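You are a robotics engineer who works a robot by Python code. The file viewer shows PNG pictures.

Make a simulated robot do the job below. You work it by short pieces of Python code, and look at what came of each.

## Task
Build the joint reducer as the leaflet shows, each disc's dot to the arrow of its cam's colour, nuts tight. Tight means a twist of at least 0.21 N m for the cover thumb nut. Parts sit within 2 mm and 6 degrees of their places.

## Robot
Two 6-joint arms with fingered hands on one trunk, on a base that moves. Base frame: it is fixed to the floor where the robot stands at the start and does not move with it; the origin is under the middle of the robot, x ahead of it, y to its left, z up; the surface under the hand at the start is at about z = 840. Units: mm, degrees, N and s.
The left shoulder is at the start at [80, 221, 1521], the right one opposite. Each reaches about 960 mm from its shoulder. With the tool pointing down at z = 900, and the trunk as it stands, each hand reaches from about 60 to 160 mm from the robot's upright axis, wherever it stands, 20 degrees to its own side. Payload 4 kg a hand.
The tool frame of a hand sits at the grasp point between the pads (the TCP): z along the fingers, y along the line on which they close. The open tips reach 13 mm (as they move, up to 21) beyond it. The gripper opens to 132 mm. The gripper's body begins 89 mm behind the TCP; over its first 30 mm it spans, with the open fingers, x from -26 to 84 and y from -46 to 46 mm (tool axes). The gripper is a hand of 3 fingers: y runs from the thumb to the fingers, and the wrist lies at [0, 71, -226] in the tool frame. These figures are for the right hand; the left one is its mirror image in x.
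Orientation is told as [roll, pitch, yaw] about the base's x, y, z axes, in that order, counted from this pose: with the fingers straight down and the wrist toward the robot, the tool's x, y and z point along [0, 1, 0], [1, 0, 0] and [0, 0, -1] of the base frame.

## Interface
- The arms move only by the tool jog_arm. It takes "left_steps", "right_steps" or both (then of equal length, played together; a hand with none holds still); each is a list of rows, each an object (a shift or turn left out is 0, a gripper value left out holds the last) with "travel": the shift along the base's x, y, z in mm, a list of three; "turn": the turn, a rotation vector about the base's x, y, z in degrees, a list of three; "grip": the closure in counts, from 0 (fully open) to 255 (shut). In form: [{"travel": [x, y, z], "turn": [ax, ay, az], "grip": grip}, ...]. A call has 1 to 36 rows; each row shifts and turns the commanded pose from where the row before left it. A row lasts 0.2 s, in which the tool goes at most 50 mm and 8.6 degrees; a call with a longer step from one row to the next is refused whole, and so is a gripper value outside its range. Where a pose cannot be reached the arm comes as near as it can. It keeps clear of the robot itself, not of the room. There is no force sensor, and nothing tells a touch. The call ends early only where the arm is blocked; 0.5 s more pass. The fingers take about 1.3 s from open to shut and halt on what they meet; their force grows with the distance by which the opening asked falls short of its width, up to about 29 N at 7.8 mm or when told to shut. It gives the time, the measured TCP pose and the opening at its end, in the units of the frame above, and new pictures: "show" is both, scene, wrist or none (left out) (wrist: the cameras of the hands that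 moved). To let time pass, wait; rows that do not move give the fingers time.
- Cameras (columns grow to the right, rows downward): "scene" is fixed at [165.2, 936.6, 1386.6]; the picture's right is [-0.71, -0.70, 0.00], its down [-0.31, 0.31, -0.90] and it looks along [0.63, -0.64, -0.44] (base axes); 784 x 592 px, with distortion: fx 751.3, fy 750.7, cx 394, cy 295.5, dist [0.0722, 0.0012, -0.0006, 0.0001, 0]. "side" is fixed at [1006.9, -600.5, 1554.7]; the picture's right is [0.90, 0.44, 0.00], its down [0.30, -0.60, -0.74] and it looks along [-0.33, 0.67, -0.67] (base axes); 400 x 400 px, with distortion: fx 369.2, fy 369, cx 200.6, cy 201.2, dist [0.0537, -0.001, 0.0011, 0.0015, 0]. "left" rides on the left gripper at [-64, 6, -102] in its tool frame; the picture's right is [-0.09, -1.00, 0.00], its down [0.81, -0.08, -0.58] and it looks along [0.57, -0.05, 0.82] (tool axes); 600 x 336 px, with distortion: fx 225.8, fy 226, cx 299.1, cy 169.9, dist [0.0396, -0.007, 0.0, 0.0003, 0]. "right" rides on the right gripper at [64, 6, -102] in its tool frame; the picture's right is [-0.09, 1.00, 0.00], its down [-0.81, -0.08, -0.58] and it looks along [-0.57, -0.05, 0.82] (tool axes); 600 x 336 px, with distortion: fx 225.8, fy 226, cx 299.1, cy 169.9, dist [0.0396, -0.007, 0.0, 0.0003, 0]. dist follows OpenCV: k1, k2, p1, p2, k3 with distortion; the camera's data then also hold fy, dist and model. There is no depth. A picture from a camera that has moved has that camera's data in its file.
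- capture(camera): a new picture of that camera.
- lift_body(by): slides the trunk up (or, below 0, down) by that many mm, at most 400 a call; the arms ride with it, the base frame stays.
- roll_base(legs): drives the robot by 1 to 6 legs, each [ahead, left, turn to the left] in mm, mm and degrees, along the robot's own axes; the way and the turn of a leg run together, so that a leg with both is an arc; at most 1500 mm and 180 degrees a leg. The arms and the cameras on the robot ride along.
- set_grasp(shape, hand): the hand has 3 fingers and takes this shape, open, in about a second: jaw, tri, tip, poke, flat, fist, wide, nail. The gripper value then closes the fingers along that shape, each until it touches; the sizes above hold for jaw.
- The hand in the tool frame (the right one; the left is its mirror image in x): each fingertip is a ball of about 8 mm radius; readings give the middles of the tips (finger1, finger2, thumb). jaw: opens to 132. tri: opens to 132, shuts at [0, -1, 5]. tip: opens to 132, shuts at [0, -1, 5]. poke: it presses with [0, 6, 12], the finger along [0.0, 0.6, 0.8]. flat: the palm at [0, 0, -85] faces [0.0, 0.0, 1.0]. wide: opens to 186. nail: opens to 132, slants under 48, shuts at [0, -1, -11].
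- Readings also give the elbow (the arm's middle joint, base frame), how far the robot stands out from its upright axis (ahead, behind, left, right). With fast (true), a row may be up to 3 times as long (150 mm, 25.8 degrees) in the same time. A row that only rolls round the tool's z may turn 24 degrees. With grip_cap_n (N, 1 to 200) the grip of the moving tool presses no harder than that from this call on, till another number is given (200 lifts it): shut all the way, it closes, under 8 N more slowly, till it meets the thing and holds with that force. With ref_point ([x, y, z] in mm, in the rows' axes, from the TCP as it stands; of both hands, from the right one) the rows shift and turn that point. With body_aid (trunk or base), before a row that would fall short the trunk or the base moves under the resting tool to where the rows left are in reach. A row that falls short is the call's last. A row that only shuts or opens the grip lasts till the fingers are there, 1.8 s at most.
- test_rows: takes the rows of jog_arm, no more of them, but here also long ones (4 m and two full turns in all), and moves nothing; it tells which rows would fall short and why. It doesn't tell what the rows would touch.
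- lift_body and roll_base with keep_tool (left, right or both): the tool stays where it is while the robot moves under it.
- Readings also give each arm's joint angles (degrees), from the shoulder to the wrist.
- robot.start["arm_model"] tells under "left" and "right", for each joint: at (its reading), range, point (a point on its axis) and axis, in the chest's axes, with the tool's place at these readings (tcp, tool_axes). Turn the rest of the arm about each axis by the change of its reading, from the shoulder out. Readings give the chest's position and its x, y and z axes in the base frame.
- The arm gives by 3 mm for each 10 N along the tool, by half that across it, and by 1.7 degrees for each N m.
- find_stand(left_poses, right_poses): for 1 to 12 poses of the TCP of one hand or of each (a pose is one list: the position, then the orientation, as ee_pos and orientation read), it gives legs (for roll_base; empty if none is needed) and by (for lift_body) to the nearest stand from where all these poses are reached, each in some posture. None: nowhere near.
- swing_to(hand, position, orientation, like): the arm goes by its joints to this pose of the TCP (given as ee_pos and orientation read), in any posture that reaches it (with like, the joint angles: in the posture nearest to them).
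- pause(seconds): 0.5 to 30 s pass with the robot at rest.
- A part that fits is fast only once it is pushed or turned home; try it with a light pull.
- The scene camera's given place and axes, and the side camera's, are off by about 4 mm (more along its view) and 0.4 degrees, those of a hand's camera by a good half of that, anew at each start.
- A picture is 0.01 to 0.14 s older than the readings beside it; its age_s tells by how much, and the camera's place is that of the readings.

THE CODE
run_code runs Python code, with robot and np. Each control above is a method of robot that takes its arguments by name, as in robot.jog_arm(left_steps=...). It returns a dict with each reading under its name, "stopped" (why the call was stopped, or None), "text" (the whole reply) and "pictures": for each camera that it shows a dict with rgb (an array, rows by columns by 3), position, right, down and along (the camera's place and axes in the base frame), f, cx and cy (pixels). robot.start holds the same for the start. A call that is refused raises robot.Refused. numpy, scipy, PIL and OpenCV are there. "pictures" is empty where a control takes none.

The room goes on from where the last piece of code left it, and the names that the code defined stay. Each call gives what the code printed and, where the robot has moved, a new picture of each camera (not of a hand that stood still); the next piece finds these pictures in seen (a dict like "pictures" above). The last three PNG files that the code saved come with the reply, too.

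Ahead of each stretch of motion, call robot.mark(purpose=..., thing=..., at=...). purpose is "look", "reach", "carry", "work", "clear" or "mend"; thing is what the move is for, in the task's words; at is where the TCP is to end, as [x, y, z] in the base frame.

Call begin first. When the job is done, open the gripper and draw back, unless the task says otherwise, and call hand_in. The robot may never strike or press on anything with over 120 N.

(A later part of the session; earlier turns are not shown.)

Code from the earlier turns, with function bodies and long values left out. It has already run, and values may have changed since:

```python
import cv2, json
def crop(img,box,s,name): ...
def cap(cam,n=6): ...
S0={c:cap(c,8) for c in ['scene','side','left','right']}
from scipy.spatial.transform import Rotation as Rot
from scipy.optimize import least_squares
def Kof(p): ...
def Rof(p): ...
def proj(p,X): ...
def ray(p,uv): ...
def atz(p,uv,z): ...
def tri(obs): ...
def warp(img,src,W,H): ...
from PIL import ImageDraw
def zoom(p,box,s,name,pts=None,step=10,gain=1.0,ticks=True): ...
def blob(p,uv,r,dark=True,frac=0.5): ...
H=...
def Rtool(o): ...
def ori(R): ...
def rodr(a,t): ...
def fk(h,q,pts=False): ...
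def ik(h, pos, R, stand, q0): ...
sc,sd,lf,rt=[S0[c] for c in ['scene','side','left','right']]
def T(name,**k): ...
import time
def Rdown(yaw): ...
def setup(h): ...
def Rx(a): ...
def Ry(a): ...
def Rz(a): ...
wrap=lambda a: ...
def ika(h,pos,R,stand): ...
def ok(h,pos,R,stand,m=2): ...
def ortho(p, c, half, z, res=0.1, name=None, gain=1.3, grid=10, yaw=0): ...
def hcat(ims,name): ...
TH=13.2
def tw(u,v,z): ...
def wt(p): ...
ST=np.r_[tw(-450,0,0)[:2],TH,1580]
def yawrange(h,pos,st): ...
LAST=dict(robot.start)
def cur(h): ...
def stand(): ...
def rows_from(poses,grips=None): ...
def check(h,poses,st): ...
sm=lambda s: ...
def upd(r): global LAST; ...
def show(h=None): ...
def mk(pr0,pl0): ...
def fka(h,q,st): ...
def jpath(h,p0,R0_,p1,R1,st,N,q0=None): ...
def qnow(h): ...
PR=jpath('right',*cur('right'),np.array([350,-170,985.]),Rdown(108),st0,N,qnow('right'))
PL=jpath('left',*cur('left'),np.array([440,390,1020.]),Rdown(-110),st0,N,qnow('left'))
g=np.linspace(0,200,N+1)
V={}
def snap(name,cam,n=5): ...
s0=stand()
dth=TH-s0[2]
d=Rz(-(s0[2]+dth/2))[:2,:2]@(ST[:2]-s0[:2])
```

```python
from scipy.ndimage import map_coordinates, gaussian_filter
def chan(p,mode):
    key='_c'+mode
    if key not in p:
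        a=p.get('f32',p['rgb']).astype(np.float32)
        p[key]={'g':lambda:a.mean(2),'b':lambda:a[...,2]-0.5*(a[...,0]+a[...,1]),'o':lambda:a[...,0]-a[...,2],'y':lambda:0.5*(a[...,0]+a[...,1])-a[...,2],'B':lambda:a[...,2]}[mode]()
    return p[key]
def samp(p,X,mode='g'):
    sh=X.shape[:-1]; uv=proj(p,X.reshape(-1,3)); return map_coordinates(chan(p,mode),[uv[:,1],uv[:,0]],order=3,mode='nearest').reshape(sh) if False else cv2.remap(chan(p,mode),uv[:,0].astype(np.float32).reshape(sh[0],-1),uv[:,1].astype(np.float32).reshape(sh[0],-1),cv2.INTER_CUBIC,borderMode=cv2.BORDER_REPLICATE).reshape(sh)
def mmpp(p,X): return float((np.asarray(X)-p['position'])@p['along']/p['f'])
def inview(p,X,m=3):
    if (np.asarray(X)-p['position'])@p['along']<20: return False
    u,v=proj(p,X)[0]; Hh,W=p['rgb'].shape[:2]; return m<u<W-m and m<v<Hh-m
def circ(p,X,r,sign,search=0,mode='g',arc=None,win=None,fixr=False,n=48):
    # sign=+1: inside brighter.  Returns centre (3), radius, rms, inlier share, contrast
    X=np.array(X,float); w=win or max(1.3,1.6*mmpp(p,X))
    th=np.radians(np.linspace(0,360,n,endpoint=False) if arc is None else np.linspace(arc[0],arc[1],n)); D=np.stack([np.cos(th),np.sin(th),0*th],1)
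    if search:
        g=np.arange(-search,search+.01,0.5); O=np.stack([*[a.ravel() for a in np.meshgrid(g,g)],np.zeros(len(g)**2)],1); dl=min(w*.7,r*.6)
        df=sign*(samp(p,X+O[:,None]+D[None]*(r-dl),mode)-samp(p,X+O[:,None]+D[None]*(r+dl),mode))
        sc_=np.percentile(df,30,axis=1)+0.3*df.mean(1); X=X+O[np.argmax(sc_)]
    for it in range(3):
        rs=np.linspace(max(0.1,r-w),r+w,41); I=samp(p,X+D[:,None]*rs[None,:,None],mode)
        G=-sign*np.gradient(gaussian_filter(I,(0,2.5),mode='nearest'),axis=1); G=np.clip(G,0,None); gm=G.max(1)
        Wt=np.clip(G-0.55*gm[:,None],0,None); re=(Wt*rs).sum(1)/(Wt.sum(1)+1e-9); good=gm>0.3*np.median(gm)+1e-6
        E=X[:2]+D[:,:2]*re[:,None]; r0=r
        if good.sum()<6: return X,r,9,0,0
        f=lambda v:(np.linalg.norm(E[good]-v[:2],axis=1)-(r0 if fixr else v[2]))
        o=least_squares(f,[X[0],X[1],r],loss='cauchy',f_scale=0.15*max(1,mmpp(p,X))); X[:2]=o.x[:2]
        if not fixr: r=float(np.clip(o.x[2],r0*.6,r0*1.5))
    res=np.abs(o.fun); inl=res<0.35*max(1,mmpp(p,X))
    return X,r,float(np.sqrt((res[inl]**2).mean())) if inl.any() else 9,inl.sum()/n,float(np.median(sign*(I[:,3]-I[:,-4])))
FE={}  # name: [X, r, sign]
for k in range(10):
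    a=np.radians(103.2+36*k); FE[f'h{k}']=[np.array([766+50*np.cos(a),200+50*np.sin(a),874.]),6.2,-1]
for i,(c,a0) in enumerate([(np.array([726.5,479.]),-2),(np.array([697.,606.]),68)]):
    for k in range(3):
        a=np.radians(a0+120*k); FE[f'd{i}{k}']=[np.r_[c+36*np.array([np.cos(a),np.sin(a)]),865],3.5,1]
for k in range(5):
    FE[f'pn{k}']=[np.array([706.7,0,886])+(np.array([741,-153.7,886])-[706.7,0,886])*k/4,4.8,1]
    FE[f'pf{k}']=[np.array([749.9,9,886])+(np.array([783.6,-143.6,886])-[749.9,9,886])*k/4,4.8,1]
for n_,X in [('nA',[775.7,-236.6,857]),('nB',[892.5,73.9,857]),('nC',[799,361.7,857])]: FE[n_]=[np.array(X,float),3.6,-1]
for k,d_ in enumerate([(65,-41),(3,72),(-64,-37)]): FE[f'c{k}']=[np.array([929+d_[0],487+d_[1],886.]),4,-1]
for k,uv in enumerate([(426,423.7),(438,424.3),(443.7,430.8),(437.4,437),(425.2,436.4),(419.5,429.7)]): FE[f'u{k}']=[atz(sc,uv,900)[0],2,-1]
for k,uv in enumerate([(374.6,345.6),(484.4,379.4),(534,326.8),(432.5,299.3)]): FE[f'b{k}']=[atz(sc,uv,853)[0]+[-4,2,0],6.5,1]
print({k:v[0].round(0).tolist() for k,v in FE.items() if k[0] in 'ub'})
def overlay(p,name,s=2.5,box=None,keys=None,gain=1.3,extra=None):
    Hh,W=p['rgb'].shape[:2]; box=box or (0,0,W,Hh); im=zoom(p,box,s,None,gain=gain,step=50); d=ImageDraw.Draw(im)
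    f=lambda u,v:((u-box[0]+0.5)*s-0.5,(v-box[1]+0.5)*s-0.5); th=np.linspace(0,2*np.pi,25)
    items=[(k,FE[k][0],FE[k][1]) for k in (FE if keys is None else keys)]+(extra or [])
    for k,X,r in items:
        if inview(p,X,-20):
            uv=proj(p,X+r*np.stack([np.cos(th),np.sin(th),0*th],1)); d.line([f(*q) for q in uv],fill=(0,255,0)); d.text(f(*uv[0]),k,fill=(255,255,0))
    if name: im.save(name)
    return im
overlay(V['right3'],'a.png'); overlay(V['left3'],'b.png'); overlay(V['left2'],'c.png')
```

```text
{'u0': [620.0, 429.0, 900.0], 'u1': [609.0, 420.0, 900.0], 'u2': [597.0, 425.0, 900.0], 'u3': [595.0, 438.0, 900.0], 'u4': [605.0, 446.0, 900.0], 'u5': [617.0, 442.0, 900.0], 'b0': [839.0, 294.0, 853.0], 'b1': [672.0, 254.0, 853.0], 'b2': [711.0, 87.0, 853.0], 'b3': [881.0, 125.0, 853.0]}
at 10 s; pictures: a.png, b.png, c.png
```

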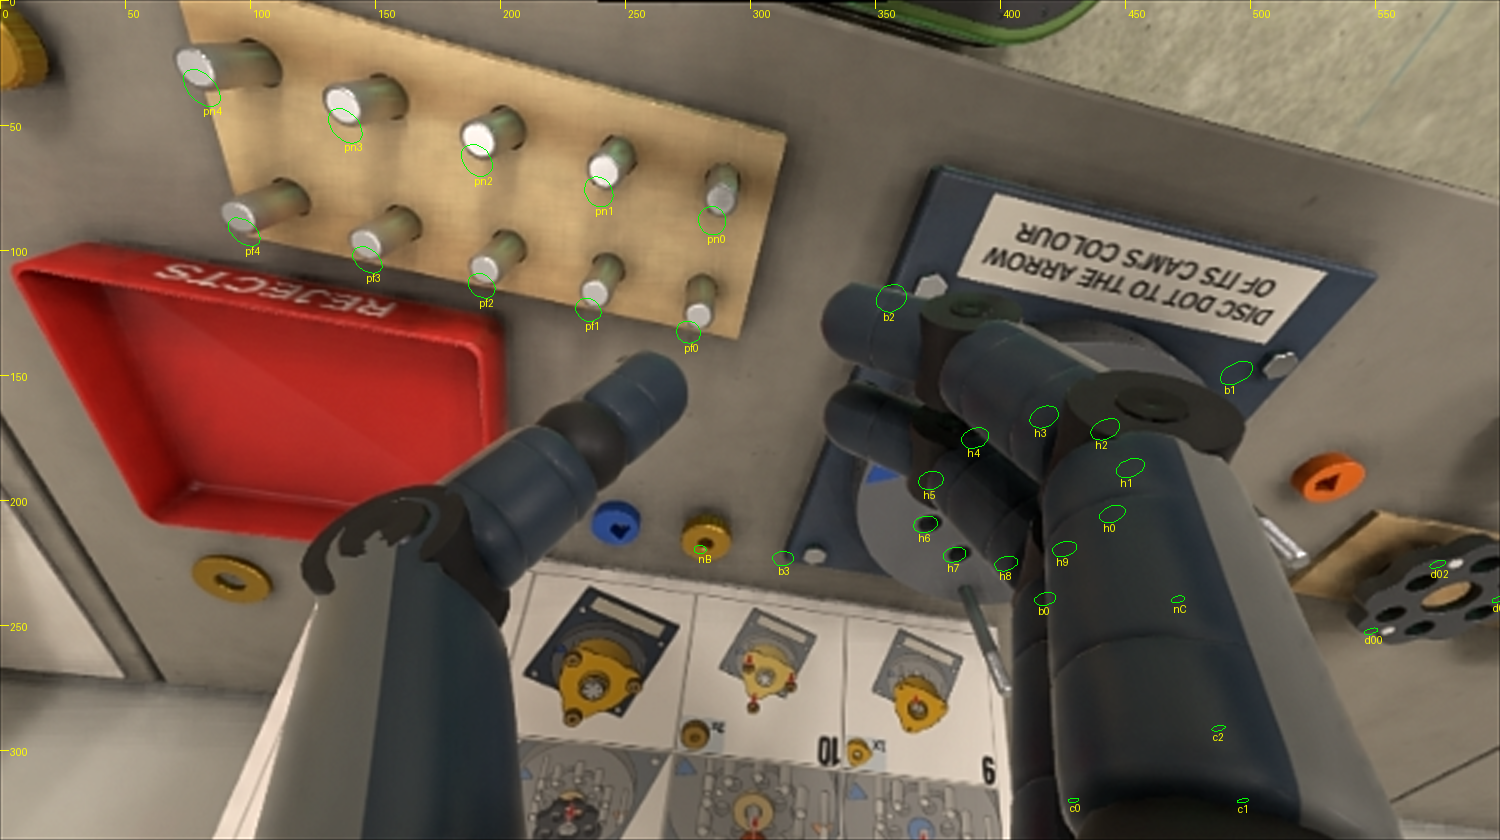

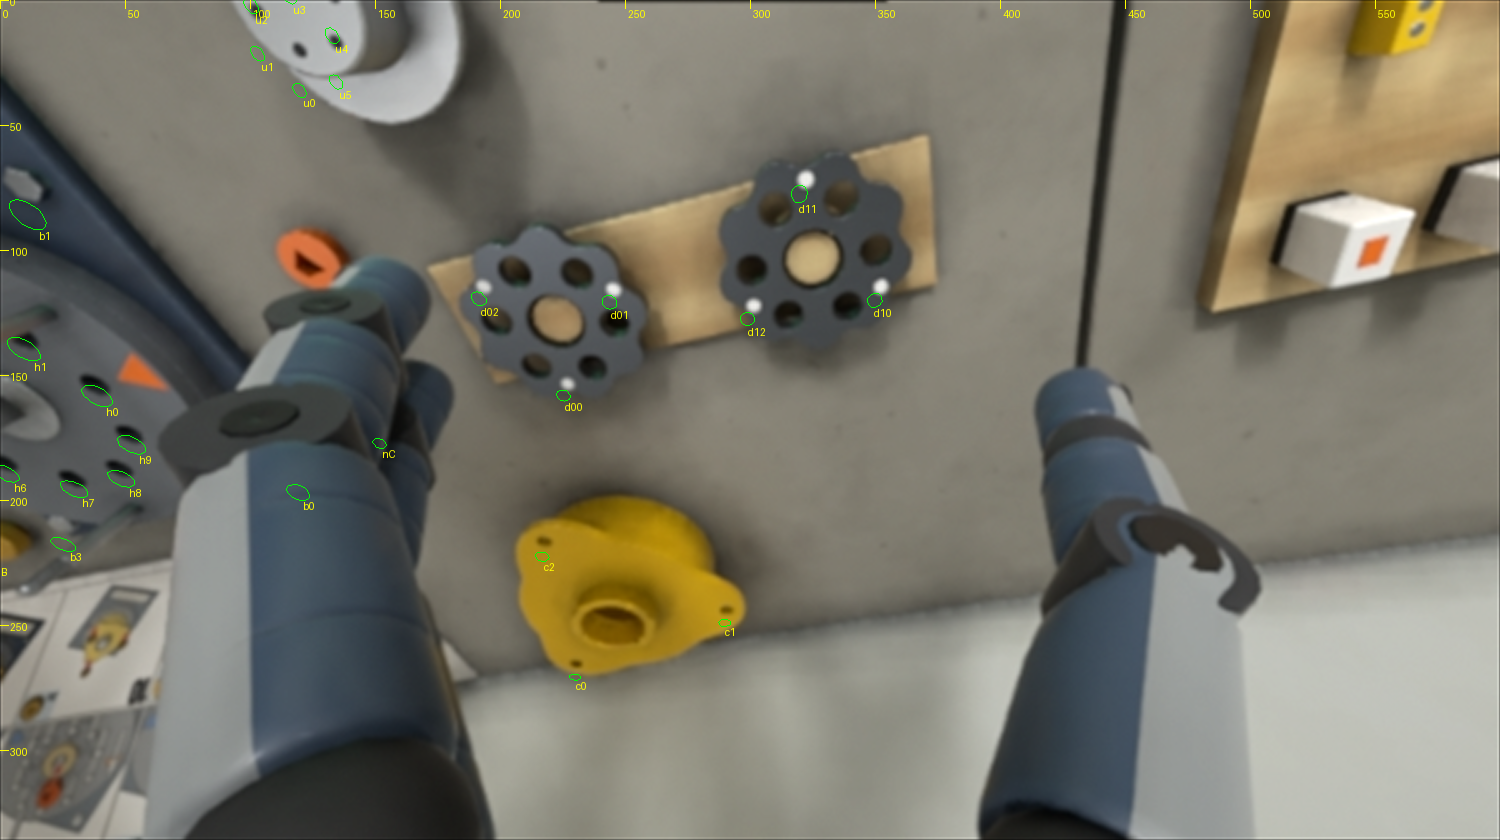

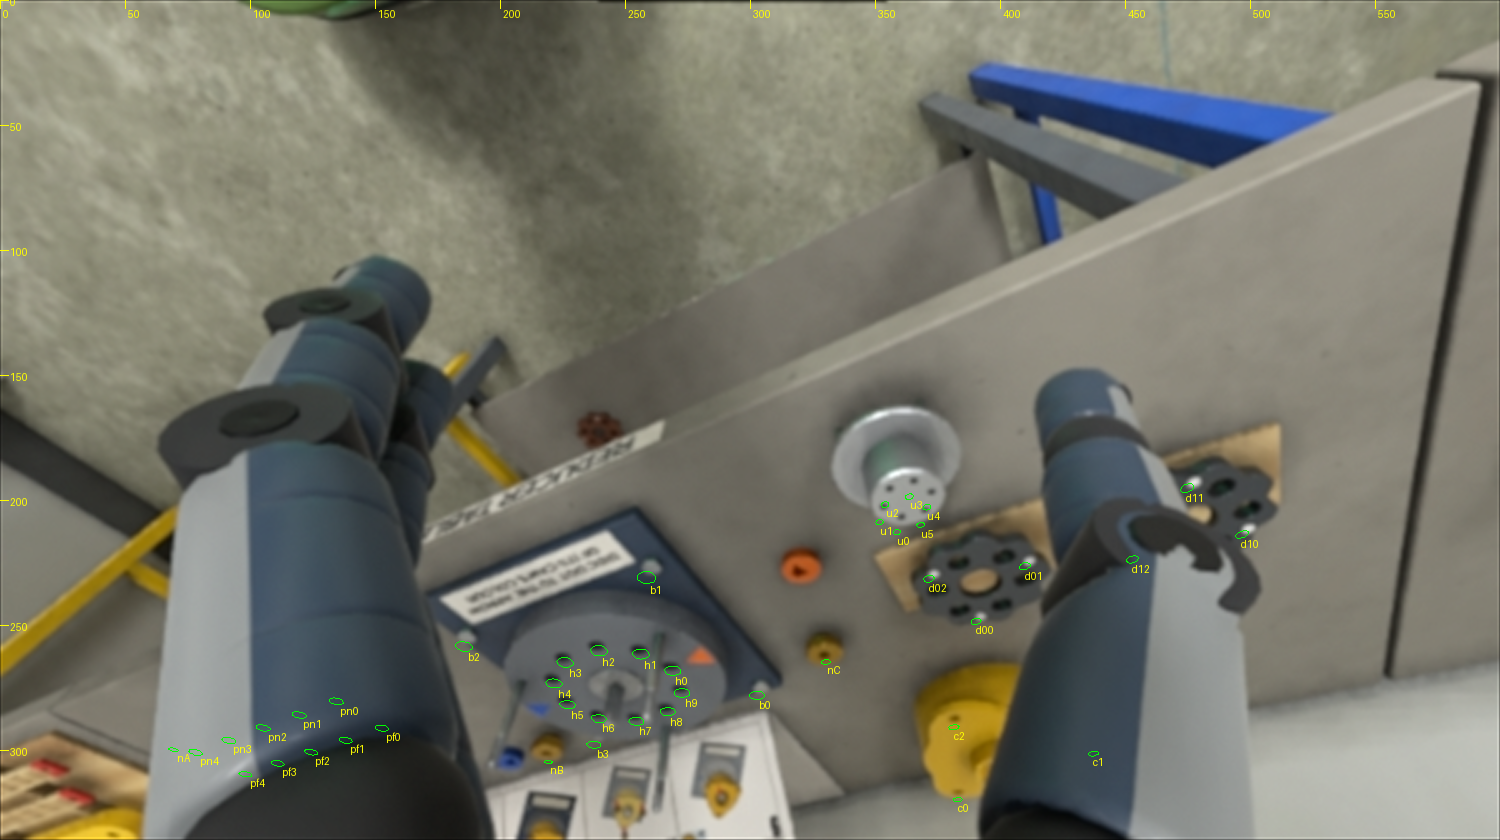

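```python
OB={}
def add(v,s=1,sig=1.0,**k):
    for n_,uv in k.items(): OB[(v,n_)]=(np.array(uv,float)/s-(0.3 if s!=1 else 0),sig)
add('right3',2.5,pn4=(196,67),pn3=(343,105),pn2=(479,139),pn1=(604,169),pn0=(722,197),pf4=(238,216),pf3=(366,243),pf2=(484,269),pf1=(594,292),pf0=(699,315),b2=(931,287),b1=(1281,364),b3=(815,555),nB=(707,544),h6=(928,523),h7=(957,553),d00=(1388,630),d02=(1448,562))
add('left3',2.5,d00=(568,384),d01=(613,289),d02=(484,287),d10=(881,287),d11=(806,179),d12=(754,306),c0=(576,663),c1=(726,609),c2=(544,541),u0=(300,50),u5=(335,41),b1=(24,183),h0=(96,388),h9=(129,436),h8=(120,471),h7=(72,481),b3=(60,523))
add('left2',2.5,b1=(651,567),b2=(467,637),b0=(760,690),d02=(933,574),d01=(1029,561),d00=(981,617),d11=(1194,482),d10=(1249,529),c2=(954,719),c0=(959,792),nC=(826,654),nB=(549,753))
for c in H: add(c+'0',1,0.5,**{f'h{k}':H[c][k] for k in H[c]})
add('scene0',nA=(609.2,251.3),nB=(448.3,285.3),nC=(358.7,371.3),pn4=(603.8,255.8),pf4=(578.6,251),pn0=(571.7,290.8),pf0=(544.6,284.2),b0=(374.6,345.6),b1=(484.4,379.4),b2=(534,326.8),u0=(426,423.7),u1=(438,424.3),u2=(443.7,430.8),u3=(437.4,437),u4=(425.2,436.4),u5=(419.5,429.7))
add('scene0',d00=(306.5,413.2),d01=(313.8,444.1),d02=(355.4,421.6),d10=(214.8,501),d11=(275,505.3),d12=(259.5,468.8),c0=(219.6,326),c1=(169.3,373),c2=(273.3,360.2))
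add('side0',nA=(178.6,312),nB=(276.5,233),nC=(276.7,164),pn4=(182.7,269.6),pf4=(201.6,273.1),pn0=(198.8,220.7),pf0=(215.6,223.9),b2=(214.6,205),b3=(276.2,214.8))
add('right0',nA=(402,139.7),pn4=(388.3,69.7),pf4=(446,49.6),pn3=(383.3,13.5))
add('left0',nC=(294.3,184),b0=(277.2,141.2))
add('right1',nA=(386.3,120.3),pn4=(369.5,57.5),pf4=(415,41.5),pn3=(363.7,13.5))
DEL={c:np.zeros(6) for c in ['scene','side','left','right']}; DV={}
RAW={}
def raw(v):
    if v not in RAW: RAW[v]=(np.array(V[v]['position'],float).copy(),Rot.from_matrix(Rof(V[v])).as_matrix())
    return RAW[v]
def camfix(v,d,dv=None):
    pos,R=raw(v); pos=pos+R.T@d[:3]; R=Rot.from_rotvec(np.radians(d[3:])).as_matrix()@R
    if dv is not None: pos=pos+dv[:3]; R=R@Rot.from_rotvec(np.radians(dv[3:])).as_matrix().T
    q=dict(position=pos,right=R[0],down=R[1],along=R[2]); q.update({k:V[v][k] for k in('f','fy','cx','cy','dist')}); return q
def apply(v):
    q=camfix(v,DEL[V[v]['cam']],DV.get(v)); V[v].update(q); return V[v]
RING=np.array([766,200,874,50,103.2])
def ringpt(g,k): a=np.radians(g[4]+36*k); return np.array([g[0]+g[3]*np.cos(a),g[1]+g[3]*np.sin(a),g[2]])
from scipy.sparse import lil_matrix
def BA(sv=(0.3,0.08),verbose=True):
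    global RING
    cams=list(DEL); views=sorted({v for v,_ in OB}); hv=[v for v in views if V[v]['cam'] in('left','right')]
    names=sorted({n_ for _,n_ in OB if n_[0]!='h'})
    x0=np.r_[np.concatenate([DEL[c] for c in cams]),RING,np.concatenate([DV.get(v,np.zeros(6)) for v in hv]),np.concatenate([FE[n_][0] for n_ in names])]
    o1=29;o2=o1+6*len(hv); byv={v:[n_ for (w,n_) in OB if w==v] for v in views}; P0=x0[o2:].copy()
    def pt(x,n_): return ringpt(x[24:29],int(n_[1:])) if n_[0]=='h' else x[o2+3*names.index(n_):o2+3*names.index(n_)+3]
    def f(x,detail=False):
        r=[];D={}
        for v in views:
            ci=cams.index(V[v]['cam']); q=camfix(v,x[6*ci:6*ci+6],x[o1+6*hv.index(v):o1+6*hv.index(v)+6] if v in hv else None)
            e=proj(q,[pt(x,n_) for n_ in byv[v]])-np.array([OB[(v,n_)][0] for n_ in byv[v]]); D[v]=dict(zip(byv[v],e))
            e=e/np.array([OB[(v,n_)][1] for n_ in byv[v]])[:,None]; nn=np.linalg.norm(e,axis=1,keepdims=True)+1e-9
            r.append((e*np.sqrt(4*np.log1p(nn**2/4))/nn).ravel())
        if detail: return D
        for ci,c in enumerate(cams): r.append(x[6*ci:6*ci+6]/(np.array([4,4,8,.4,.4,.4]) if ci<2 else np.array([2.5,2.5,4,.25,.25,.25])))
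        r.append((x[o1:o2].reshape(-1,6)/np.repeat(sv,3)).ravel()); r.append((x[o2:]-P0)/30)
        for grp in GROUPS:
            zs=np.array([pt(x,n_)[2] for n_ in names if n_.startswith(grp)])
            if len(zs)>1: r.append((zs-zs.mean())/0.1)
        return np.concatenate(r)
    o=least_squares(f,x0,max_nfev=25,x_scale='jac'); x=o.x
    for ci,c in enumerate(cams): DEL[c]=x[6*ci:6*ci+6]
    RING=x[24:29]
    for i,v in enumerate(hv): DV[v]=x[o1+6*i:o1+6*i+6]
    for n_ in names: FE[n_][0]=pt(x,n_).copy()
    for k in range(10): FE[f'h{k}'][0]=ringpt(RING,k)
    for v in V: apply(v)
    sd_=np.sqrt(np.diag(np.linalg.inv(o.jac.T@o.jac)))
    if verbose:
        for ci,c in enumerate(cams): print(c,DEL[c].round(2),'+-',sd_[6*ci:6*ci+6].round(2))
        print('ring',RING.round(2),sd_[24:29].round(2))
        D=f(x,True)
        for v in views:
            e=np.array(list(D[v].values())); print(v,len(e),'rms',np.sqrt((e**2).mean()).round(2),DV[v].round(2) if v in hv else '',{k:q.round(1).tolist() for k,q in D[v].items() if np.linalg.norm(q)>3*OB[(v,k)][1]})
GROUPS=['p','n','u','c','b','d']
t0=time.time(); BA(); print(time.time()-t0)
print({k:v[0].round(1).tolist() for k,v in FE.items()})
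```

```text
scene [ 1.59  1.55 -1.46  0.2  -0.18  0.01] +- [2.49 2.77 3.01 0.15 0.13 0.15]
side [-0.43 -0.25  3.63  0.03  0.22  0.12] +- [3.2  3.33 4.39 0.2  0.19 0.25]
left [ 0.48  1.74 -1.39  0.01  0.08  0.19] +- [0.96 1.17 1.74 0.15 0.12 0.11]
right [-0.06  0.28  2.01  0.02 -0.18 -0.05] +- [1.   1.41 1.6  0.2  0.17 0.13]
ring [763.15 199.86 875.    49.87 103.3 ] [0.62 0.65 2.08 0.21 0.2 ]
left0 10 rms 0.13 [-0.01 -0.03  0.02 -0.01  0.    0.01] {}
left2 12 rms 0.28 [-0.03 -0.   -0.05 -0.01  0.03 -0.  ] {}
left3 17 rms 0.31 [ 0.08  0.01  0.05  0.   -0.03  0.01] {}
right0 4 rms 0.36 [ 0.03  0.17  0.01  0.04 -0.01  0.02] {}
right1 4 rms 0.52 [-0.04 -0.17  0.   -0.05  0.01 -0.02] {}
right3 18 rms 0.31 [ 0.01  0.01 -0.02  0.01  0.02  0.01] {}
scene0 33 rms 0.21  {}
side0 17 rms 0.19  {}
6.9714579582214355
{'h0': [751.7, 248.4, 875.0], 'h1': [725.3, 232.4, 875.0], 'h2': [713.4, 203.9, 875.0], 'h3': [720.5, 173.9, 875.0], 'h4': [743.9, 153.8, 875.0], 'h5': [774.6, 151.3, 875.0], 'h6': [801.0, 167.3, 875.0], 'h7': [812.9, 195.8, 875.0], 'h8': [805.8, 225.8, 875.0], 'h9': [782.4, 245.9, 875.0], 'd00': [756.6, 481.5, 866.6], 'd01': [704.7, 513.3, 866.6], 'd02': [703.7, 451.5, 866.6], 'd10': [704.9, 641.6, 866.6], 'd11': [656.5, 603.5, 866.6], 'd12': [713.6, 580.9, 866.6], 'pn0': [699.7, 1.2, 882.7], 'pf0': [743.2, 11.2, 882.7], 'pn1': [709.0, -38.0, 882.7], 'pf1': [752.2, -28.1, 882.7], 'pn2': [718.7, -76.6, 882.7], 'pf2': [761.7, -66.9, 882.7], 'pn3': [728.2, -115.9, 882.7], 'pf3': [770.8, -105.7, 882.7], 'pn4': [737.3, -154.4, 882.7], 'pf4': [780.2, -144.5, 882.7], 'nA': [772.7, -237.2, 855.7], 'nB': [885.9, 76.3, 855.7], 'nC': [794.7, 362.1, 855.7], 'c0': [984.9, 448.4, 884.6], 'c1': [924.5, 561.0, 884.6], 'c2': [857.6, 452.0, 884.6], 'u0': [609.6, 433.3, 901.4], 'u1': [599.7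, 424.8, 901.4], 'u2': [587.7, 429.3, 901.4], 'u3': [585.2, 442.2, 901.4], 'u4': [595.1, 450.5, 901.4], 'u5': [607.2, 445.8, 901.4], 'b0': [826.3, 301.6, 857.7], 'b1': [660.2, 263.4, 857.7], 'b2': [699.2, 98.2, 857.7], 'b3': [864.0, 137.1, 857.7]}
at 10 s; pictures: none, as the robot has not moved
```

```python
def detect(v,keys=None,tol=1.5,verbose=True,minin=0.7,sig=None):
    p=V[v]; got=[]
    for k in (keys if keys is not None else FE):
        X,r,sg=FE[k][:3]
        if not inview(p,X,2+r/mmpp(p,X)*1.3): continue
        if k[0]=='p' and p['cam'] in('scene','side'): continue
        if k[0]=='b': continue
        m=mmpp(p,X); el=abs((X-p['position'])[2])/np.linalg.norm(X-p['position'])
        if r/m*el<0.9: continue
        Y,rr,rms,inl,con=circ(p,X,r,sg,win=min(max(1.3,1.6*m),r*.8))
        if inl>=minin and con>15 and np.linalg.norm(Y-X)<tol*max(1,m) and abs(rr-r)<0.25*r+0.3*m:
            OB[(v,k)]=(proj(p,Y)[0],sig or (0.2 if k[0] in 'hd' else 0.3)); got.append(f'{k}:{rr:.1f}')
    if verbose: print(v,' '.join(got))
for v in ['left0','left1','left2','left3','right0','right1','right2','right3','scene0','side0']: detect(v)
for k in OB:
    if OB[k][1]==1.0: OB[k]=(OB[k][0],0.6)
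BA()
print({k:v[0].round(1).tolist() for k,v in FE.items()})
```

```text
left0 h0:5.9 h1:6.0 h2:6.1 h3:6.2 h6:6.1 h7:6.0 h8:6.0 h9:5.9 d00:3.5 d01:3.4 d02:3.5 nC:3.4 c0:3.9 c2:3.9
left1 h0:5.9 h1:6.0 h2:6.1 h3:6.2 h4:6.2 h6:6.1 h7:6.0 h8:6.0 h9:5.9 d00:3.6 d01:3.5 d02:3.6 d11:3.7 d12:3.7 nC:3.2 c0:3.9 c2:4.0
left2 h0:5.2 h1:5.4 h2:5.2 h3:5.4 h4:5.3 h5:5.4 h6:5.1 h7:5.7 h8:5.5 h9:5.3 d00:3.4 d01:3.7 d02:3.5 d10:3.6 d11:3.6 nC:3.9 u0:1.9 u1:1.9 u2:1.8 u3:1.8 u4:1.9 u5:1.9
left3 h0:5.7 h7:5.7 h8:5.7 h9:5.6 d00:3.3 d01:3.3 d02:3.2 d10:3.4 d11:3.4 d12:3.4 c0:4.0 c1:4.1 c2:4.1 u0:1.8 u5:1.8
right0 pn3:4.6 pn4:4.5 pf4:4.7 nA:4.8
right1 pn3:4.6 pn4:4.6 pf4:4.7 nA:4.8
right2 pf1:4.2 pn2:5.0 pn4:5.1
right3 h6:6.2 h7:6.1 pn0:4.6 pf0:4.7 pn1:4.6 pf1:4.8 pn2:4.6 pf2:4.8 pn3:4.6 pf3:4.8 pn4:4.6 pf4:4.9 nB:4.4
scene0 h0:5.9 h2:6.0 h3:5.8 h4:5.9 h5:6.0 h7:5.9 h8:6.0 h9:5.8 d00:3.2 d01:3.3 d02:3.4 d10:3.2 d11:3.2 d12:3.2 nB:4.1 nC:4.4 c0:4.6 c1:4.3 c2:4.5 u0:1.8 u1:1.7 u2:1.9 u3:1.8 u4:1.8 u5:2.0
side0 h0:4.8 h1:5.1 h2:6.0 h4:5.2 h5:5.4 h6:5.2 h7:4.8 h8:5.0 h9:5.0 nA:4.5 nB:3.5
scene [ 1.96  3.07 -1.43  0.16 -0.19 -0.02] +- [1.23 1.67 1.32 0.07 0.06 0.06]
side [-0.32 -0.64  3.84  0.07  0.25  0.22] +- [2.78 2.9  2.57 0.17 0.16 0.15]
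left [ 0.73  1.18 -1.33  0.1   0.04  0.24] +- [0.55 0.78 1.36 0.07 0.06 0.07]
right [-1.01 -0.02  2.78 -0.06 -0.32 -0.13] +- [0.56 1.03 1.28 0.12 0.1  0.09]
ring [762.64 200.02 874.44  49.89 103.4 ] [0.42 0.37 1.63 0.09 0.07]
left0 15 rms 0.08 [-0.25  0.01  0.06 -0.    0.05  0.09] {}
left1 17 rms 0.07 [ 0.25 -0.09  0.06  0.04 -0.04 -0.03] {}
left2 28 rms 0.25 [ 0.04 -0.01 -0.2  -0.01  0.06 -0.01] {}
left3 17 rms 0.1 [ 0.05  0.07  0.1  -0.   -0.01 -0.01] {}
right0 4 rms 0.15 [ 0.01  0.29  0.1   0.06 -0.02  0.01] {}
right1 4 rms 0.07 [-0.06 -0.3  -0.01 -0.09  0.02 -0.03] {}
right2 3 rms 0.08 [ 0.    0.02  0.01  0.   -0.01  0.01] {}
right3 18 rms 0.42 [-0.02  0.01 -0.1   0.01  0.06  0.02] {'d02': [2.3, 0.4]}
scene0 33 rms 0.12  {}
side0 18 rms 0.13  {}
{'h0': [751.1, 248.5, 874.4], 'h1': [724.8, 232.5, 874.4], 'h2': [712.9, 204.0, 874.4], 'h3': [720.1, 174.0, 874.4], 'h4': [743.5, 154.0, 874.4], 'h5': [774.2, 151.5, 874.4], 'h6': [800.5, 167.6, 874.4], 'h7': [812.4, 196.0, 874.4], 'h8': [805.2, 226.0, 874.4], 'h9': [781.8, 246.1, 874.4], 'd00': [756.5, 481.5, 866.6], 'd01': [704.4, 513.7, 866.5], 'd02': [702.6, 452.3, 866.5], 'd10': [704.2, 641.6, 866.5], 'd11': [656.1, 603.6, 866.5], 'd12': [713.1, 580.9, 866.5], 'pn0': [700.2, 0.6, 882.0], 'pf0': [742.9, 10.7, 882.0], 'pn1': [709.5, -38.2, 882.0], 'pf1': [752.0, -28.0, 882.0], 'pn2': [718.7, -77.1, 882.0], 'pf2': [761.3, -66.8, 882.0], 'pn3': [728.1, -115.9, 882.0], 'pf3': [770.6, -105.7, 882.0], 'pn4': [737.4, -154.5, 882.0], 'pf4': [779.9, -144.4, 882.0], 'nA': [772.1, -237.2, 855.1], 'nB': [885.1, 75.2, 855.0], 'nC': [793.7, 362.5, 855.1], 'c0': [985.0, 448.5, 884.5], 'c1': [924.2, 561.2, 884.5], 'c2': [857.0, 452.5, 884.5], 'u0': [609.5, 432.7, 900.1], 'u1': [599.6, 424.3, 900.1], 'u2': [587.3, 428.8, 900.1], 'u3': [585.2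, 441.6, 900.1], 'u4': [595.1, 449.8, 900.1], 'u5': [607.3, 445.5, 900.1], 'b0': [825.5, 302.0, 857.1], 'b1': [660.1, 263.5, 857.1], 'b2': [699.0, 97.9, 857.1], 'b3': [864.0, 137.0, 857.1]}
at 10 s; pictures: none, as the robot has not moved
```

```python
def toolcam(v):
    p=V[v]; h=p['cam']; s=p['state'] if 'state' in p else robot.start
    P=np.array(s[h+'_ee_pos']); R=Rtool(s[h+'_orientation']); q=camfix(v,DEL[h])
    t=dict(p); t['position']=R.T@(q['position']-P)
    for k in('right','down','along'): t[k]=R.T@q[k]
    return t
tc=toolcam('right3'); print({k:tc[k].round(3) for k in('position','right','down','along')})
def atx(p,uv,x):
    d=ray(p,uv); t=(x-p['position'][0])/d[:,0]; return p['position']+d*t[:,None]
print('f1 joints',atx(tc,[(388,122.5),(460,162)],22).round(1),atx(tc,[(388,122.5),(460,162)],24).round(1))
print('f2 joint',atx(tc,[(379,168)],-2).round(1))
print('thumb joint',atx(tc,[(152,211)],12).round(1), atx(tc,[(233,175)],0).round(1))
def sph(p,c,r):
    c=np.array(c,float); d=c-p['position']; d/=np.linalg.norm(d); a=np.cross(d,[0,0,1.]); a/=np.linalg.norm(a); b=np.cross(d,a); th=np.linspace(0,2*np.pi,40)
    return proj(p,c+r*(np.cos(th)[:,None]*a+np.sin(th)[:,None]*b))
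zoom(V['right2'],(110,90,510,270),3.8,'a.png',pts=np.vstack([sph(tc,c,8) for c in [(12,23.3,5),(-12,23.3,5),(0,-23.7,4)]]),gain=1.4,step=20)
tl=toolcam('left3'); print('left open joints',atx(tl,[(129.5,120),(104,166)],-23).round(1))
p=V['right3']; X=FE['pn1'][0]
overlay(p,'b.png',9,(170,30,320,145),keys=[],extra=[('',np.r_[FE[k][0][:2],z],r) for k in ['pn0','pn1','pf0','pf1','pn2'] for z,r in [(881,5.7),(856,5.7)]])
def T2(name,**k):
    X,e=tri([(V[c],np.array(v,float)) for c,v in k.items()]); print(name,X.round(1),e); return X
T2('rack corner top',scene0=(617,268.8),side0=(172.4,282.6),right0=(361,91.3))
T2('rack corner2',scene0=(577.6,314.8),right3=(314,53.3),side0=(193.7,221.8))
print(atz(V['scene0'],[(577,322.2)],840),atz(V['scene0'],[(577,322.2)],842))
for n_,k in [('stud far',dict(scene0=(412,274.7),side0=(278,172.7),left0=(223,86))),('stud left',dict(scene0=(460.7,309.5),side0=(241,154.5),left0=(347.5,168))),('stud right',dict(scene0=(501,275.3),side0=(233.8,181.5))),('shaft',dict(scene0=(456.5,305.5),side0=(250.2,177),left0=(314,75)))]: T2(n_,**k)
```

```text
{'position': array([ 61.322,   4.94 , -99.508]), 'right': array([-0.095,  0.996, -0.004]), 'down': array([-0.815, -0.08 , -0.574]), 'along': array([-0.572, -0.051,  0.819])}
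f1 joints [[ 22.   36.7 -15.7]
 [ 22.   46.7 -45.7]] [[ 24.   35.1 -20. ]
 [ 24.   44.6 -48.4]]
f2 joint [[ -2.   36.7 -12.5]]
thumb joint [[ 12.  -47.9 -45.6]] [[  0.  -32.4 -11.6]]
left open joints [[-23.   67.9 -20.8]
 [-23.   57.2 -50.7]]
rack corner top [ 722.8 -178.6  854.8] [array([-0.2,  0.1]), array([-0.1, -0.1]), array([0. , 0.3])]
rack corner2 [676.4  15.3 854.3] [array([0.7, 0.2]), array([0. , 1.5]), array([-0.1,  0. ])]
[[678.51141805  12.61015219 840.        ]] [[676.61393571  16.00609746 842.        ]]
stud far [833.5 217.3 935.7] [array([0.5, 0.7]), array([ 0.4, -0.4]), array([-0.1, -1. ])]
stud left [711.5 252.4 936.2] [array([1.3, 0.7]), array([ 0.6, -0.4]), array([-0.1, -0.7])]
stud right [741.6 127.2 935.5] [array([1.1, 0.3]), array([ 0.6, -0.1])]
shaft [762.3 200.1 906.2] [array([0.8, 0. ]), array([0.4, 0.1]), array([0.2, 0.6])]
at 10 s; pictures: a.png, b.png
```

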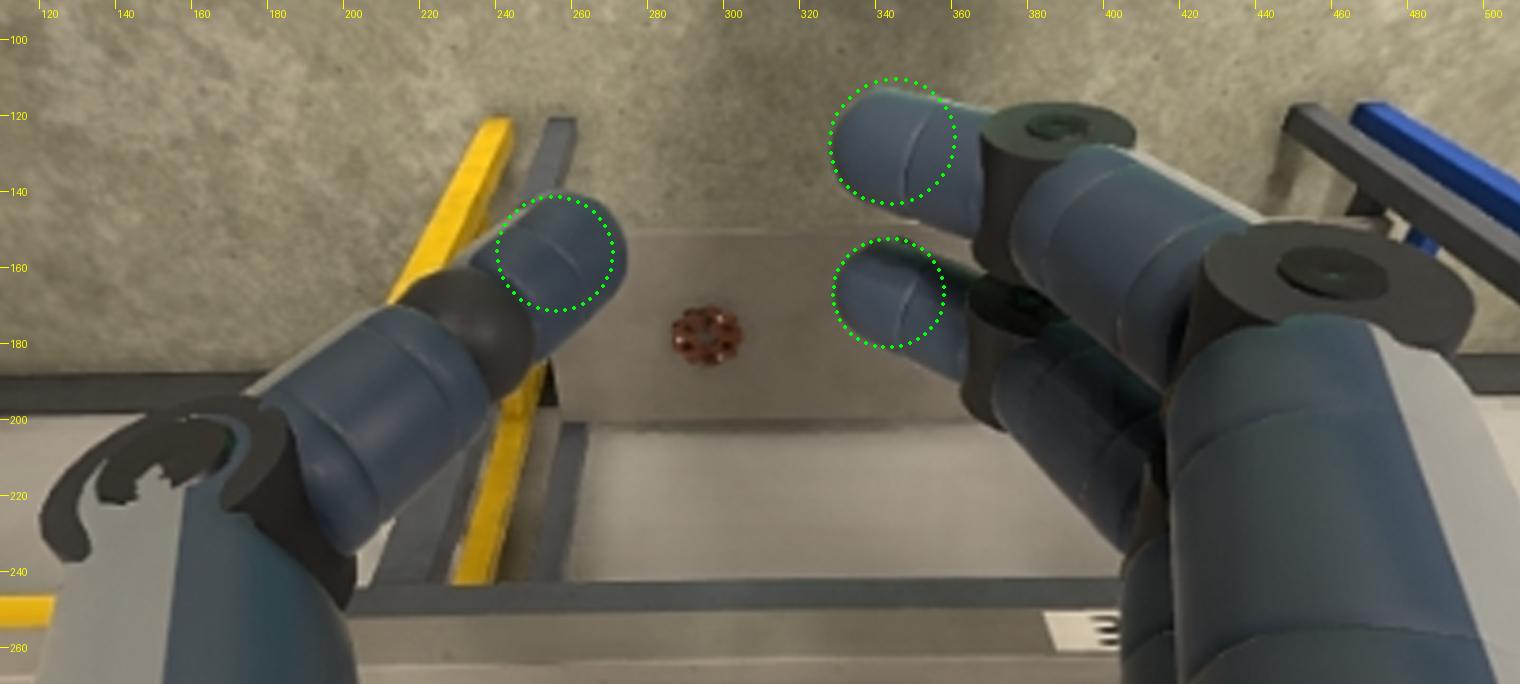

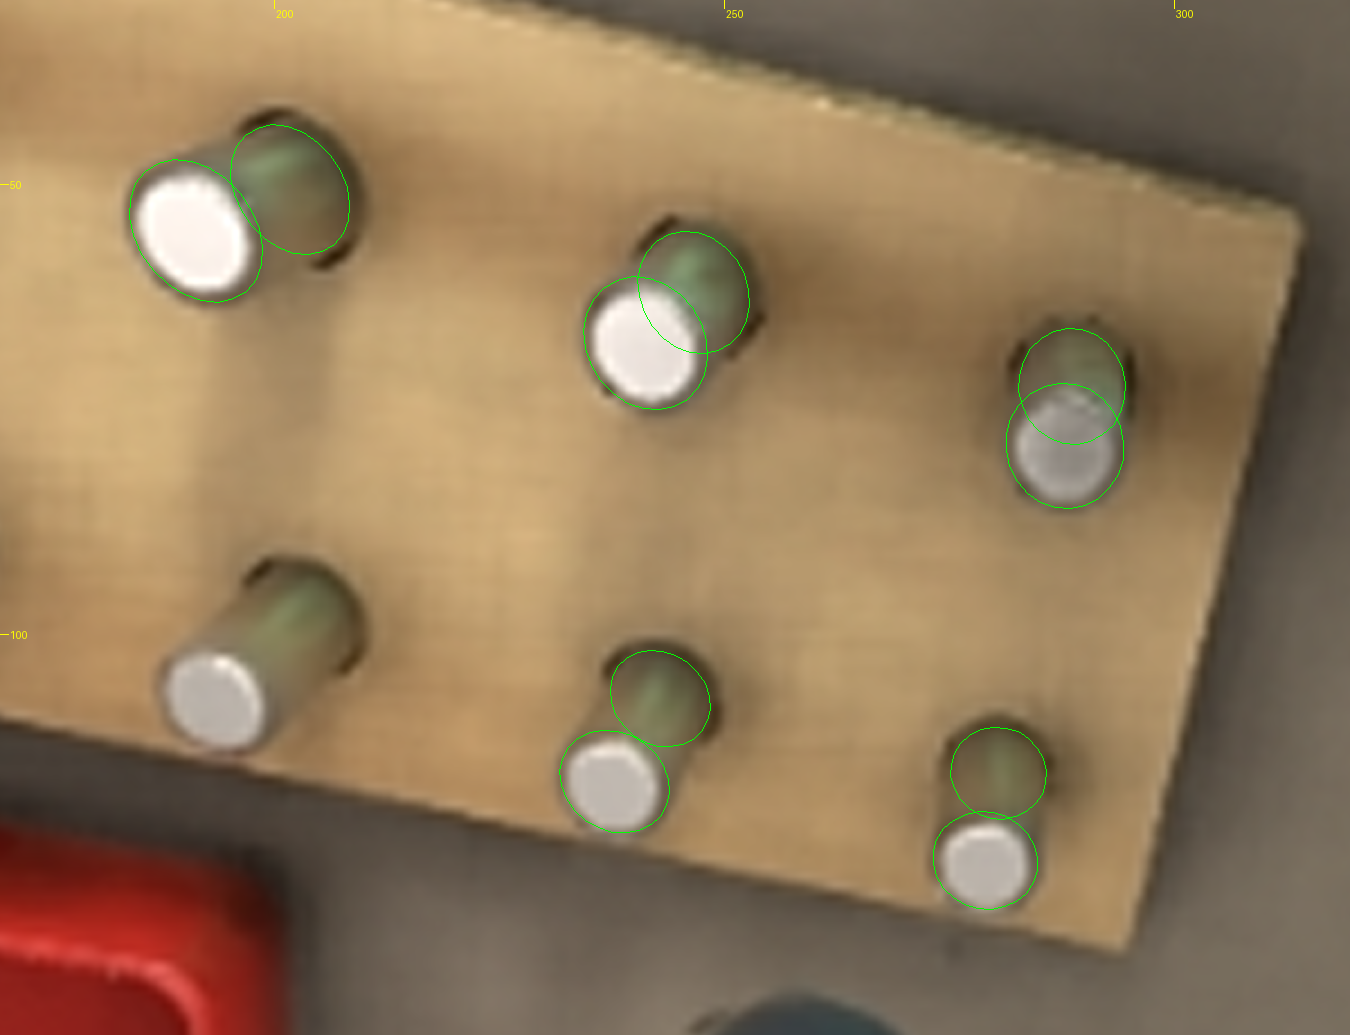

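```python
C0=RING[:2].copy(); TH=RING[4]-90; ZB=RING[2]
STUD=[np.r_[C0+74*np.array([np.cos(np.radians(TH+a)),np.sin(np.radians(TH+a))])] for a in (0,120,240)]; print(STUD)
def finger_pts(yt):
    k=[10,23.5,74]; q=lambda vals:np.polyval(np.polyfit(k,vals,2),yt)
    J=[(yt,5,8),(q([26,36.3,68]),q([-12.5,-15.3,-20]),10),(q([41,46.3,57]),q([-41.5,-46,-50.7]),12),(30,-92,13)]
    out=[]
    for a,b in zip(J[:-1],J[1:]):
        for t in np.linspace(0,1,6): out.append(np.array(a)*(1-t)+np.array(b)*t)
    return np.array(out)
def hand_sph(yf,yt=None):
    F=finger_pts(yf); Tm=finger_pts(yt or yf+1)
    return np.vstack([np.c_[np.full(len(F),x),F] for x in(12,-12)]+[np.c_[np.zeros(len(Tm)),-Tm[:,0],Tm[:,1],Tm[:,2]+.5]])
def clear(P,R,S,cyl):
    W=P+S[:,:3]@R.T; best=99
    for c,r,zt in cyl:
        dh=np.linalg.norm(W[:,:2]-c[:2],axis=1)-r; dz=W[:,2]-zt
        d=np.where(dz>0,np.hypot(np.clip(dh,0,None),dz),dh)-S[:,3]; best=min(best,d.min())
    return best
CY0=[(s_,4,936) for s_ in STUD]+[(C0,7,906)]
st=stand()
print('   '+''.join(f'{y:5d}' for y in range(80,215,10)))
for k in range(10):
    X=FE[f'h{k}'][0]; row=[];row2=[]
    for y in range(80,215,10):
        R=Rdown(y+TH); P=np.r_[X[:2],897]-R@np.array([0,3,0])
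        oth=[(FE[f'h{j}'][0],6,900) for j in range(10) if j!=k]
        c=min(clear(P+[0,0,dz],R,hand_sph(yf),CY0) for yf in(10,15) for dz in (0,10)); c2=min(clear(P,R,hand_sph(yf),oth) for yf in(10,15))
        row.append(f"{c:4.0f}{' ' if ok('right',P+[0,0,85],R,st) and ok('right',P,R,st) else '*'}"); row2.append(f'{c2:4.0f} ')
    print(k,' '+''.join(row),'|',''.join(row2))
for k in ['pn0','pf0','pn4','pf4']:
    print(k,[y for y in range(80,215,10) if ok('right',np.r_[FE[k][0][:2],879],Rdown(y+TH),st) and ok('right',np.r_[FE[k][0][:2],940],Rdown(y+TH),st)])
```

```text
[array([834.62645438, 217.16437309]), array([711.79874844, 253.78888202]), array([741.49484627, 129.10471392])]
      80   90  100  110  120  130  140  150  160  170  180  190  200  210
0     1*  -0*   1*   3   -2   -8  -15  -10   -4  -11  -13   -7   -1    4  |    8   10    8    6    4    1   -3   -7   -9   -8   -5   -2    0   -3 
1   -13* -10*  -6*  -3   -7  -11  -12   -9   -5   -3   -0    1    3    5  |   -1    3    5    6    9    9    7    5    3   -1   -5   -8   -9   -7 
2    -1*  -6*  -5*  -1    6   11    6    2   -0    1    4    9   14   20  |   -8   -9   -8   -4    0    4    5    7    9    8    6    4    2   -2 
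3     3*  -5* -10*  -7   -1    7   15   20   14    9    4    1   -0    2* |   -3    1   -3   -6   -9   -9   -6   -2    2    4    6    8    9    7 
4   -10*  -6*  -2    2    6    9    8    5    3    1   -0   -3   -5   -9* |   -4   -6   -6   -5   -1   -1   -4   -7   -9   -8   -5   -1    3    5 
5     6*   9*   6    4    5    7    9    4   -1   -7  -13  -11   -4* -10* |    0    3    0   -2   -5   -6   -6   -3    0   -2   -5   -8   -9   -7 
6     9*   6*   4    5    7    8    5    4    5    8   12   14    9*   2* |   -6   -6   -4   -1    1    2   -1   -4   -6   -6   -5   -2    0   -3 
7    -2*   1    4    6    7    5    4    6    9    6    1   -4   -9  -14* |   -3    1   -3   -5   -6   -5   -3   -0    2    1   -2   -4   -6   -6 
8    12*  14*  10    6    1   -4   -9  -14   -9   -4    1    6    9    6* |   -8   -9   -8   -5   -1   -1   -4   -6   -6   -4   -2    1    2   -0 
9     8*  13*  19   13    6   -0   -2    2    9   14   12    8    5    4* |    5    3   -1   -6   -9   -9   -6   -3    0   -2   -5   -6   -6   -4 
pn0 [80, 90, 100, 110, 120, 130, 140, 150, 160, 170, 180, 200, 210]
pf0 [80, 90, 100, 110, 120, 130, 140, 150, 160, 170, 180, 200, 210]
pn4 [80, 90, 100, 110, 120, 130, 140, 150, 170, 180, 190, 200, 210]
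pf4 [80, 90, 100, 110, 120, 130, 140, 150, 170, 180, 190, 200, 210]
at 10 s; pictures: none, as the robot has not moved
```

```python
import itertools, functools
YS=list(range(100,211,2)); ZT=899.5+0; GD=6.5   # pin top in the base, ball centre below pin top
SS=[hand_sph(10),hand_sph(14)]
CS={};CN={}
for k in range(10):
    X=FE[f'h{k}'][0]
    for y in YS:
        R=Rdown(y+TH); P=np.r_[X[:2],ZT-GD+5]-R@np.array([0,3,0])
        feas=ok('right',P+[0,0,80],R,st) and ok('right',P,R,st) and ok('right',P+[0,0,40],R,st)
        CS[k,y]=min(clear(P+[0,0,dz],R,S,CY0) for S in SS for dz in(0,10,25)) if feas else -50
        for dj in(-1,1,2,-2):
            CN[k,y,dj]=min(clear(P,R,S,[(FE[f'h{(k+dj)%10}'][0],6,ZT)]) for S in SS)
def best(k,placed):
    vals=[(min([CS[k,y]]+[CN[k,y,dj]+1 for dj in(-1,1,2,-2) if (k+dj)%10 in placed]),y) for y in YS]
    return max(vals,key=lambda a:min(a[0],6)-0.003*abs(a[1]-120))
@functools.lru_cache(None)
def sol(placed):
    if len(placed)==10: return (99,0,())
    b=(-99,0,())
    for k in range(10):
        if k in placed: continue
        c,y=best(k,placed); r=sol(placed|frozenset([k])); cand=(round(min(c,r[0]),0),min(c,6)+r[1],((k,y,round(c,1)),)+r[2])
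        if cand[:2]>b[:2]: b=cand
    return b
print(sol(frozenset()))
for k in range(10): print(k,'none',best(k,set()),'prev',best(k,{(k-1)%10}),'next',best(k,{(k+1)%10}),'both',best(k,{(k-1)%10,(k+1)%10}))
```

```text
(np.float64(4.0), np.float64(56.824876445045604), ((1, 210, np.float64(5.4)), (2, 138, np.float64(6.0)), (8, 108, np.float64(6.7)), (7, 170, np.float64(5.4)), (6, 138, np.float64(6.0)), (5, 126, np.float64(6.3)), (4, 120, np.float64(5.6)), (3, 174, np.float64(6.0)), (9, 168, np.float64(6.4)), (0, 108, np.float64(4.4))))
0 none (np.float64(4.4309413123439665), 108) prev (np.float64(4.4309413123439665), 108) next (np.float64(4.4309413123439665), 108) both (np.float64(4.4309413123439665), 108)
1 none (np.float64(5.3966717677983915), 210) prev (np.float64(-1.6047606659700637), 174) next (np.float64(-0.7604247379076083), 180) both (np.float64(-1.6047606659700637), 174)
2 none (np.float64(7.060604396773538), 122) prev (np.float64(6.040627303383097), 138) next (np.float64(6.387172145082442), 132) both (np.float64(6.040627303383097), 138)
3 none (np.float64(7.174403022647592), 130) prev (np.float64(6.040627303383108), 174) next (np.float64(6.387172145082488), 168) both (np.float64(6.040627303383108), 174)
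4 none (np.float64(6.2167845608453245), 122) prev (np.float64(2.883935145940157), 126) next (np.float64(5.560915559802119), 120) both (np.float64(2.883935145940157), 126)
5 none (np.float64(6.332867839990861), 126) prev (np.float64(1.4735941634788112), 100) next (np.float64(6.332867839990861), 126) both (np.float64(1.4735941634788112), 100)
6 none (np.float64(8.257230336500125), 120) prev (np.float64(6.040627303383083), 114) next (np.float64(6.04062730338315), 138) both (np.float64(3.9351703130266014), 126)
7 none (np.float64(7.852091205102749), 120) prev (np.float64(7.852091205102749), 120) next (np.float64(5.436347805101121), 170) both (np.float64(3.9351703130266618), 162)
8 none (np.float64(6.735279536614852), 108) prev (np.float64(5.436347805101086), 190) next (np.float64(4.723793806861144), 202) both (np.float64(3.935170313026701), 198)
9 none (np.float64(7.2763475919847735), 118) prev (np.float64(6.387172145082518), 168) next (np.float64(2.8839351459400877), 162) both (np.float64(2.8839351459400877), 162)
at 10 s; pictures: none, as the robot has not moved
```

```python
def G(op): return float(np.clip(255*(1-op/132.),0,255))
def Rt(y): return Rdown(y+TH)
def plan(p0,R0_,wps,v=38,w=7.5,acc=14,blend=25,nmin=1):
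    # polyline through waypoints with rounded corners, eased speed; v mm/row, w deg/row
    P=[np.array(p0,float)]+[np.array(a[0],float) for a in wps]; Rs=[R0_]
    for a in wps: Rs.append(Rs[-1] if len(a)<2 or a[1] is None else a[1])
    rv=[np.zeros(3)]
    for i in range(1,len(Rs)):
        d=wps[i-1][2] if len(wps[i-1])>2 else Rot.from_matrix(Rs[i]@Rs[i-1].T).as_rotvec(degrees=True)
        rv.append(rv[-1]+d)
    Q=np.c_[np.array(P),np.array(rv)*v/w]
    L=np.linalg.norm(np.diff(Q,axis=0),axis=1); pts=[Q[0]]
    for i in range(1,len(Q)-1):
        b=min(blend,L[i-1]*(.5 if i>1 else .7),L[i]*(.5 if i<len(Q)-2 else .7))
        a=Q[i]+(Q[i-1]-Q[i])*b/max(L[i-1],1e-9); c=Q[i]+(Q[i+1]-Q[i])*b/max(L[i],1e-9)
        for t in np.linspace(0,1,12): pts.append((1-t)**2*a+2*t*(1-t)*Q[i]+t*t*c)
    pts.append(Q[-1]); pts=np.array(pts); dd=np.diff(pts,axis=0)
    S=np.r_[0,np.cumsum(np.maximum(np.linalg.norm(dd[:,:3],axis=1),np.linalg.norm(dd[:,3:],axis=1))+1e-9)]; Lt=S[-1]
    n=nmin
    while True:
        sp=np.minimum(v,acc*np.minimum(np.arange(1,n+1),np.arange(n,0,-1))-acc*.3)
        if sp.sum()>=Lt: break
        n+=1
    s=np.r_[0,np.cumsum(sp)]/sp.sum()*Lt
    X=np.stack([np.interp(s,S,pts[:,j]) for j in range(6)],1)
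    corr=Rot.from_matrix(Rs[-1]@(Rot.from_rotvec(rv[-1],degrees=True).as_matrix()@R0_).T).as_rotvec()
    return [(x[:3],Rot.from_rotvec(corr*t/Lt).as_matrix()@Rot.from_rotvec(x[3:]*w/v,degrees=True).as_matrix()@R0_) for x,t in zip(X,s)]
def run(h,poses,grips=None,cap_n=None,pre=None,post=None,test=True):
    rows=(pre or [])+rows_from(poses,grips)+(post or [])
    kw={} if cap_n is None else {'grip_cap_n':cap_n}
    for i in range(0,len(rows),36):
        part=rows[i:i+36]
        if test:
            t=robot.test_rows(**{h+'_steps':part})['text']
            if not t.startswith('every row'): print(t); raise RuntimeError('reach')
        upd(robot.jog_arm(**{h+'_steps':part},**kw))
        if LAST['stopped']: print('STOPPED',LAST['stopped'],LAST['text']); break
    p,R=cur(h); print(f"{h} at {p} err {(p-poses[-1][0]).round(2)} rot {Rot.from_matrix(R@poses[-1][1].T).as_rotvec(degrees=True).round(2)} open {LAST[h+'_opening']} chest {LAST['chest position'][2]} t {LAST['time_s']}")
def go(h,wps,op=None,span=(0,1),cap_n=None,pre=None,post=None,**k):
    poses=plan(*cur(h),wps,**k); gr=None
    if op is not None:
        g0=G(LAST[h+'_opening']); g1=G(op); u=np.linspace(0,1,len(poses))
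        gr=[(g1 if t>=span[0] else None) for t in u] if abs(g1-g0)<60 or span[1]<=span[0] else [None if t<=span[0] else g0+(g1-g0)*min(1,(t-span[0])/(span[1]-span[0])) for t in u]
    run(h,poses,gr,cap_n,pre,post); return poses
def grip(h,op,cap_n=None):
    upd(robot.jog_arm(**{h+'_steps':[{'grip':int(round(G(op)))}]},**({} if cap_n is None else {'grip_cap_n':cap_n})))
    print(h,'opening',LAST[h+'_opening'],LAST[h+'_fingertips'],LAST[h+'_ee_pos'],LAST['stopped'])
R=Rt(108); Pg=np.r_[FE['pn0'][0][:2],882-GD+5]-R@np.array([0,3,0])
robot.mark(purpose='reach',thing='ring pin',at=Pg.tolist())
go('right',[(Pg+[0,0,24],R)],op=17)
snap('r4','right'); show('right')
detect('r4',tol=2.5); overlay(V['r4'],'a.png')
```

```text
right at [704.   -1.1 903.2] err [ 2.23  0.89 -1.3 ] rot [ 0.26  0.16 -0.2 ] open 16.7 chest 1579.4 t 11.4
right [704.0, -1.1, 903.2] [0.0, -0.3, 121.2] open 16.7 [[12.0, 15.7, 5.0], [-12.1, 15.6, 4.9], [0.1, -17.2, 3.8]] [-24.4, -17.9, 0.0, 100.5, -39.5, -88.6, -79.9]
t 11.4 stop None base [336.0, 94.4, 13.6] chest [336.8, 97.4, 1579.4]
r4 pf0:5.1 pn1:4.9 pn2:4.8
at 11 s; pictures: scene, right, side, a.png
```

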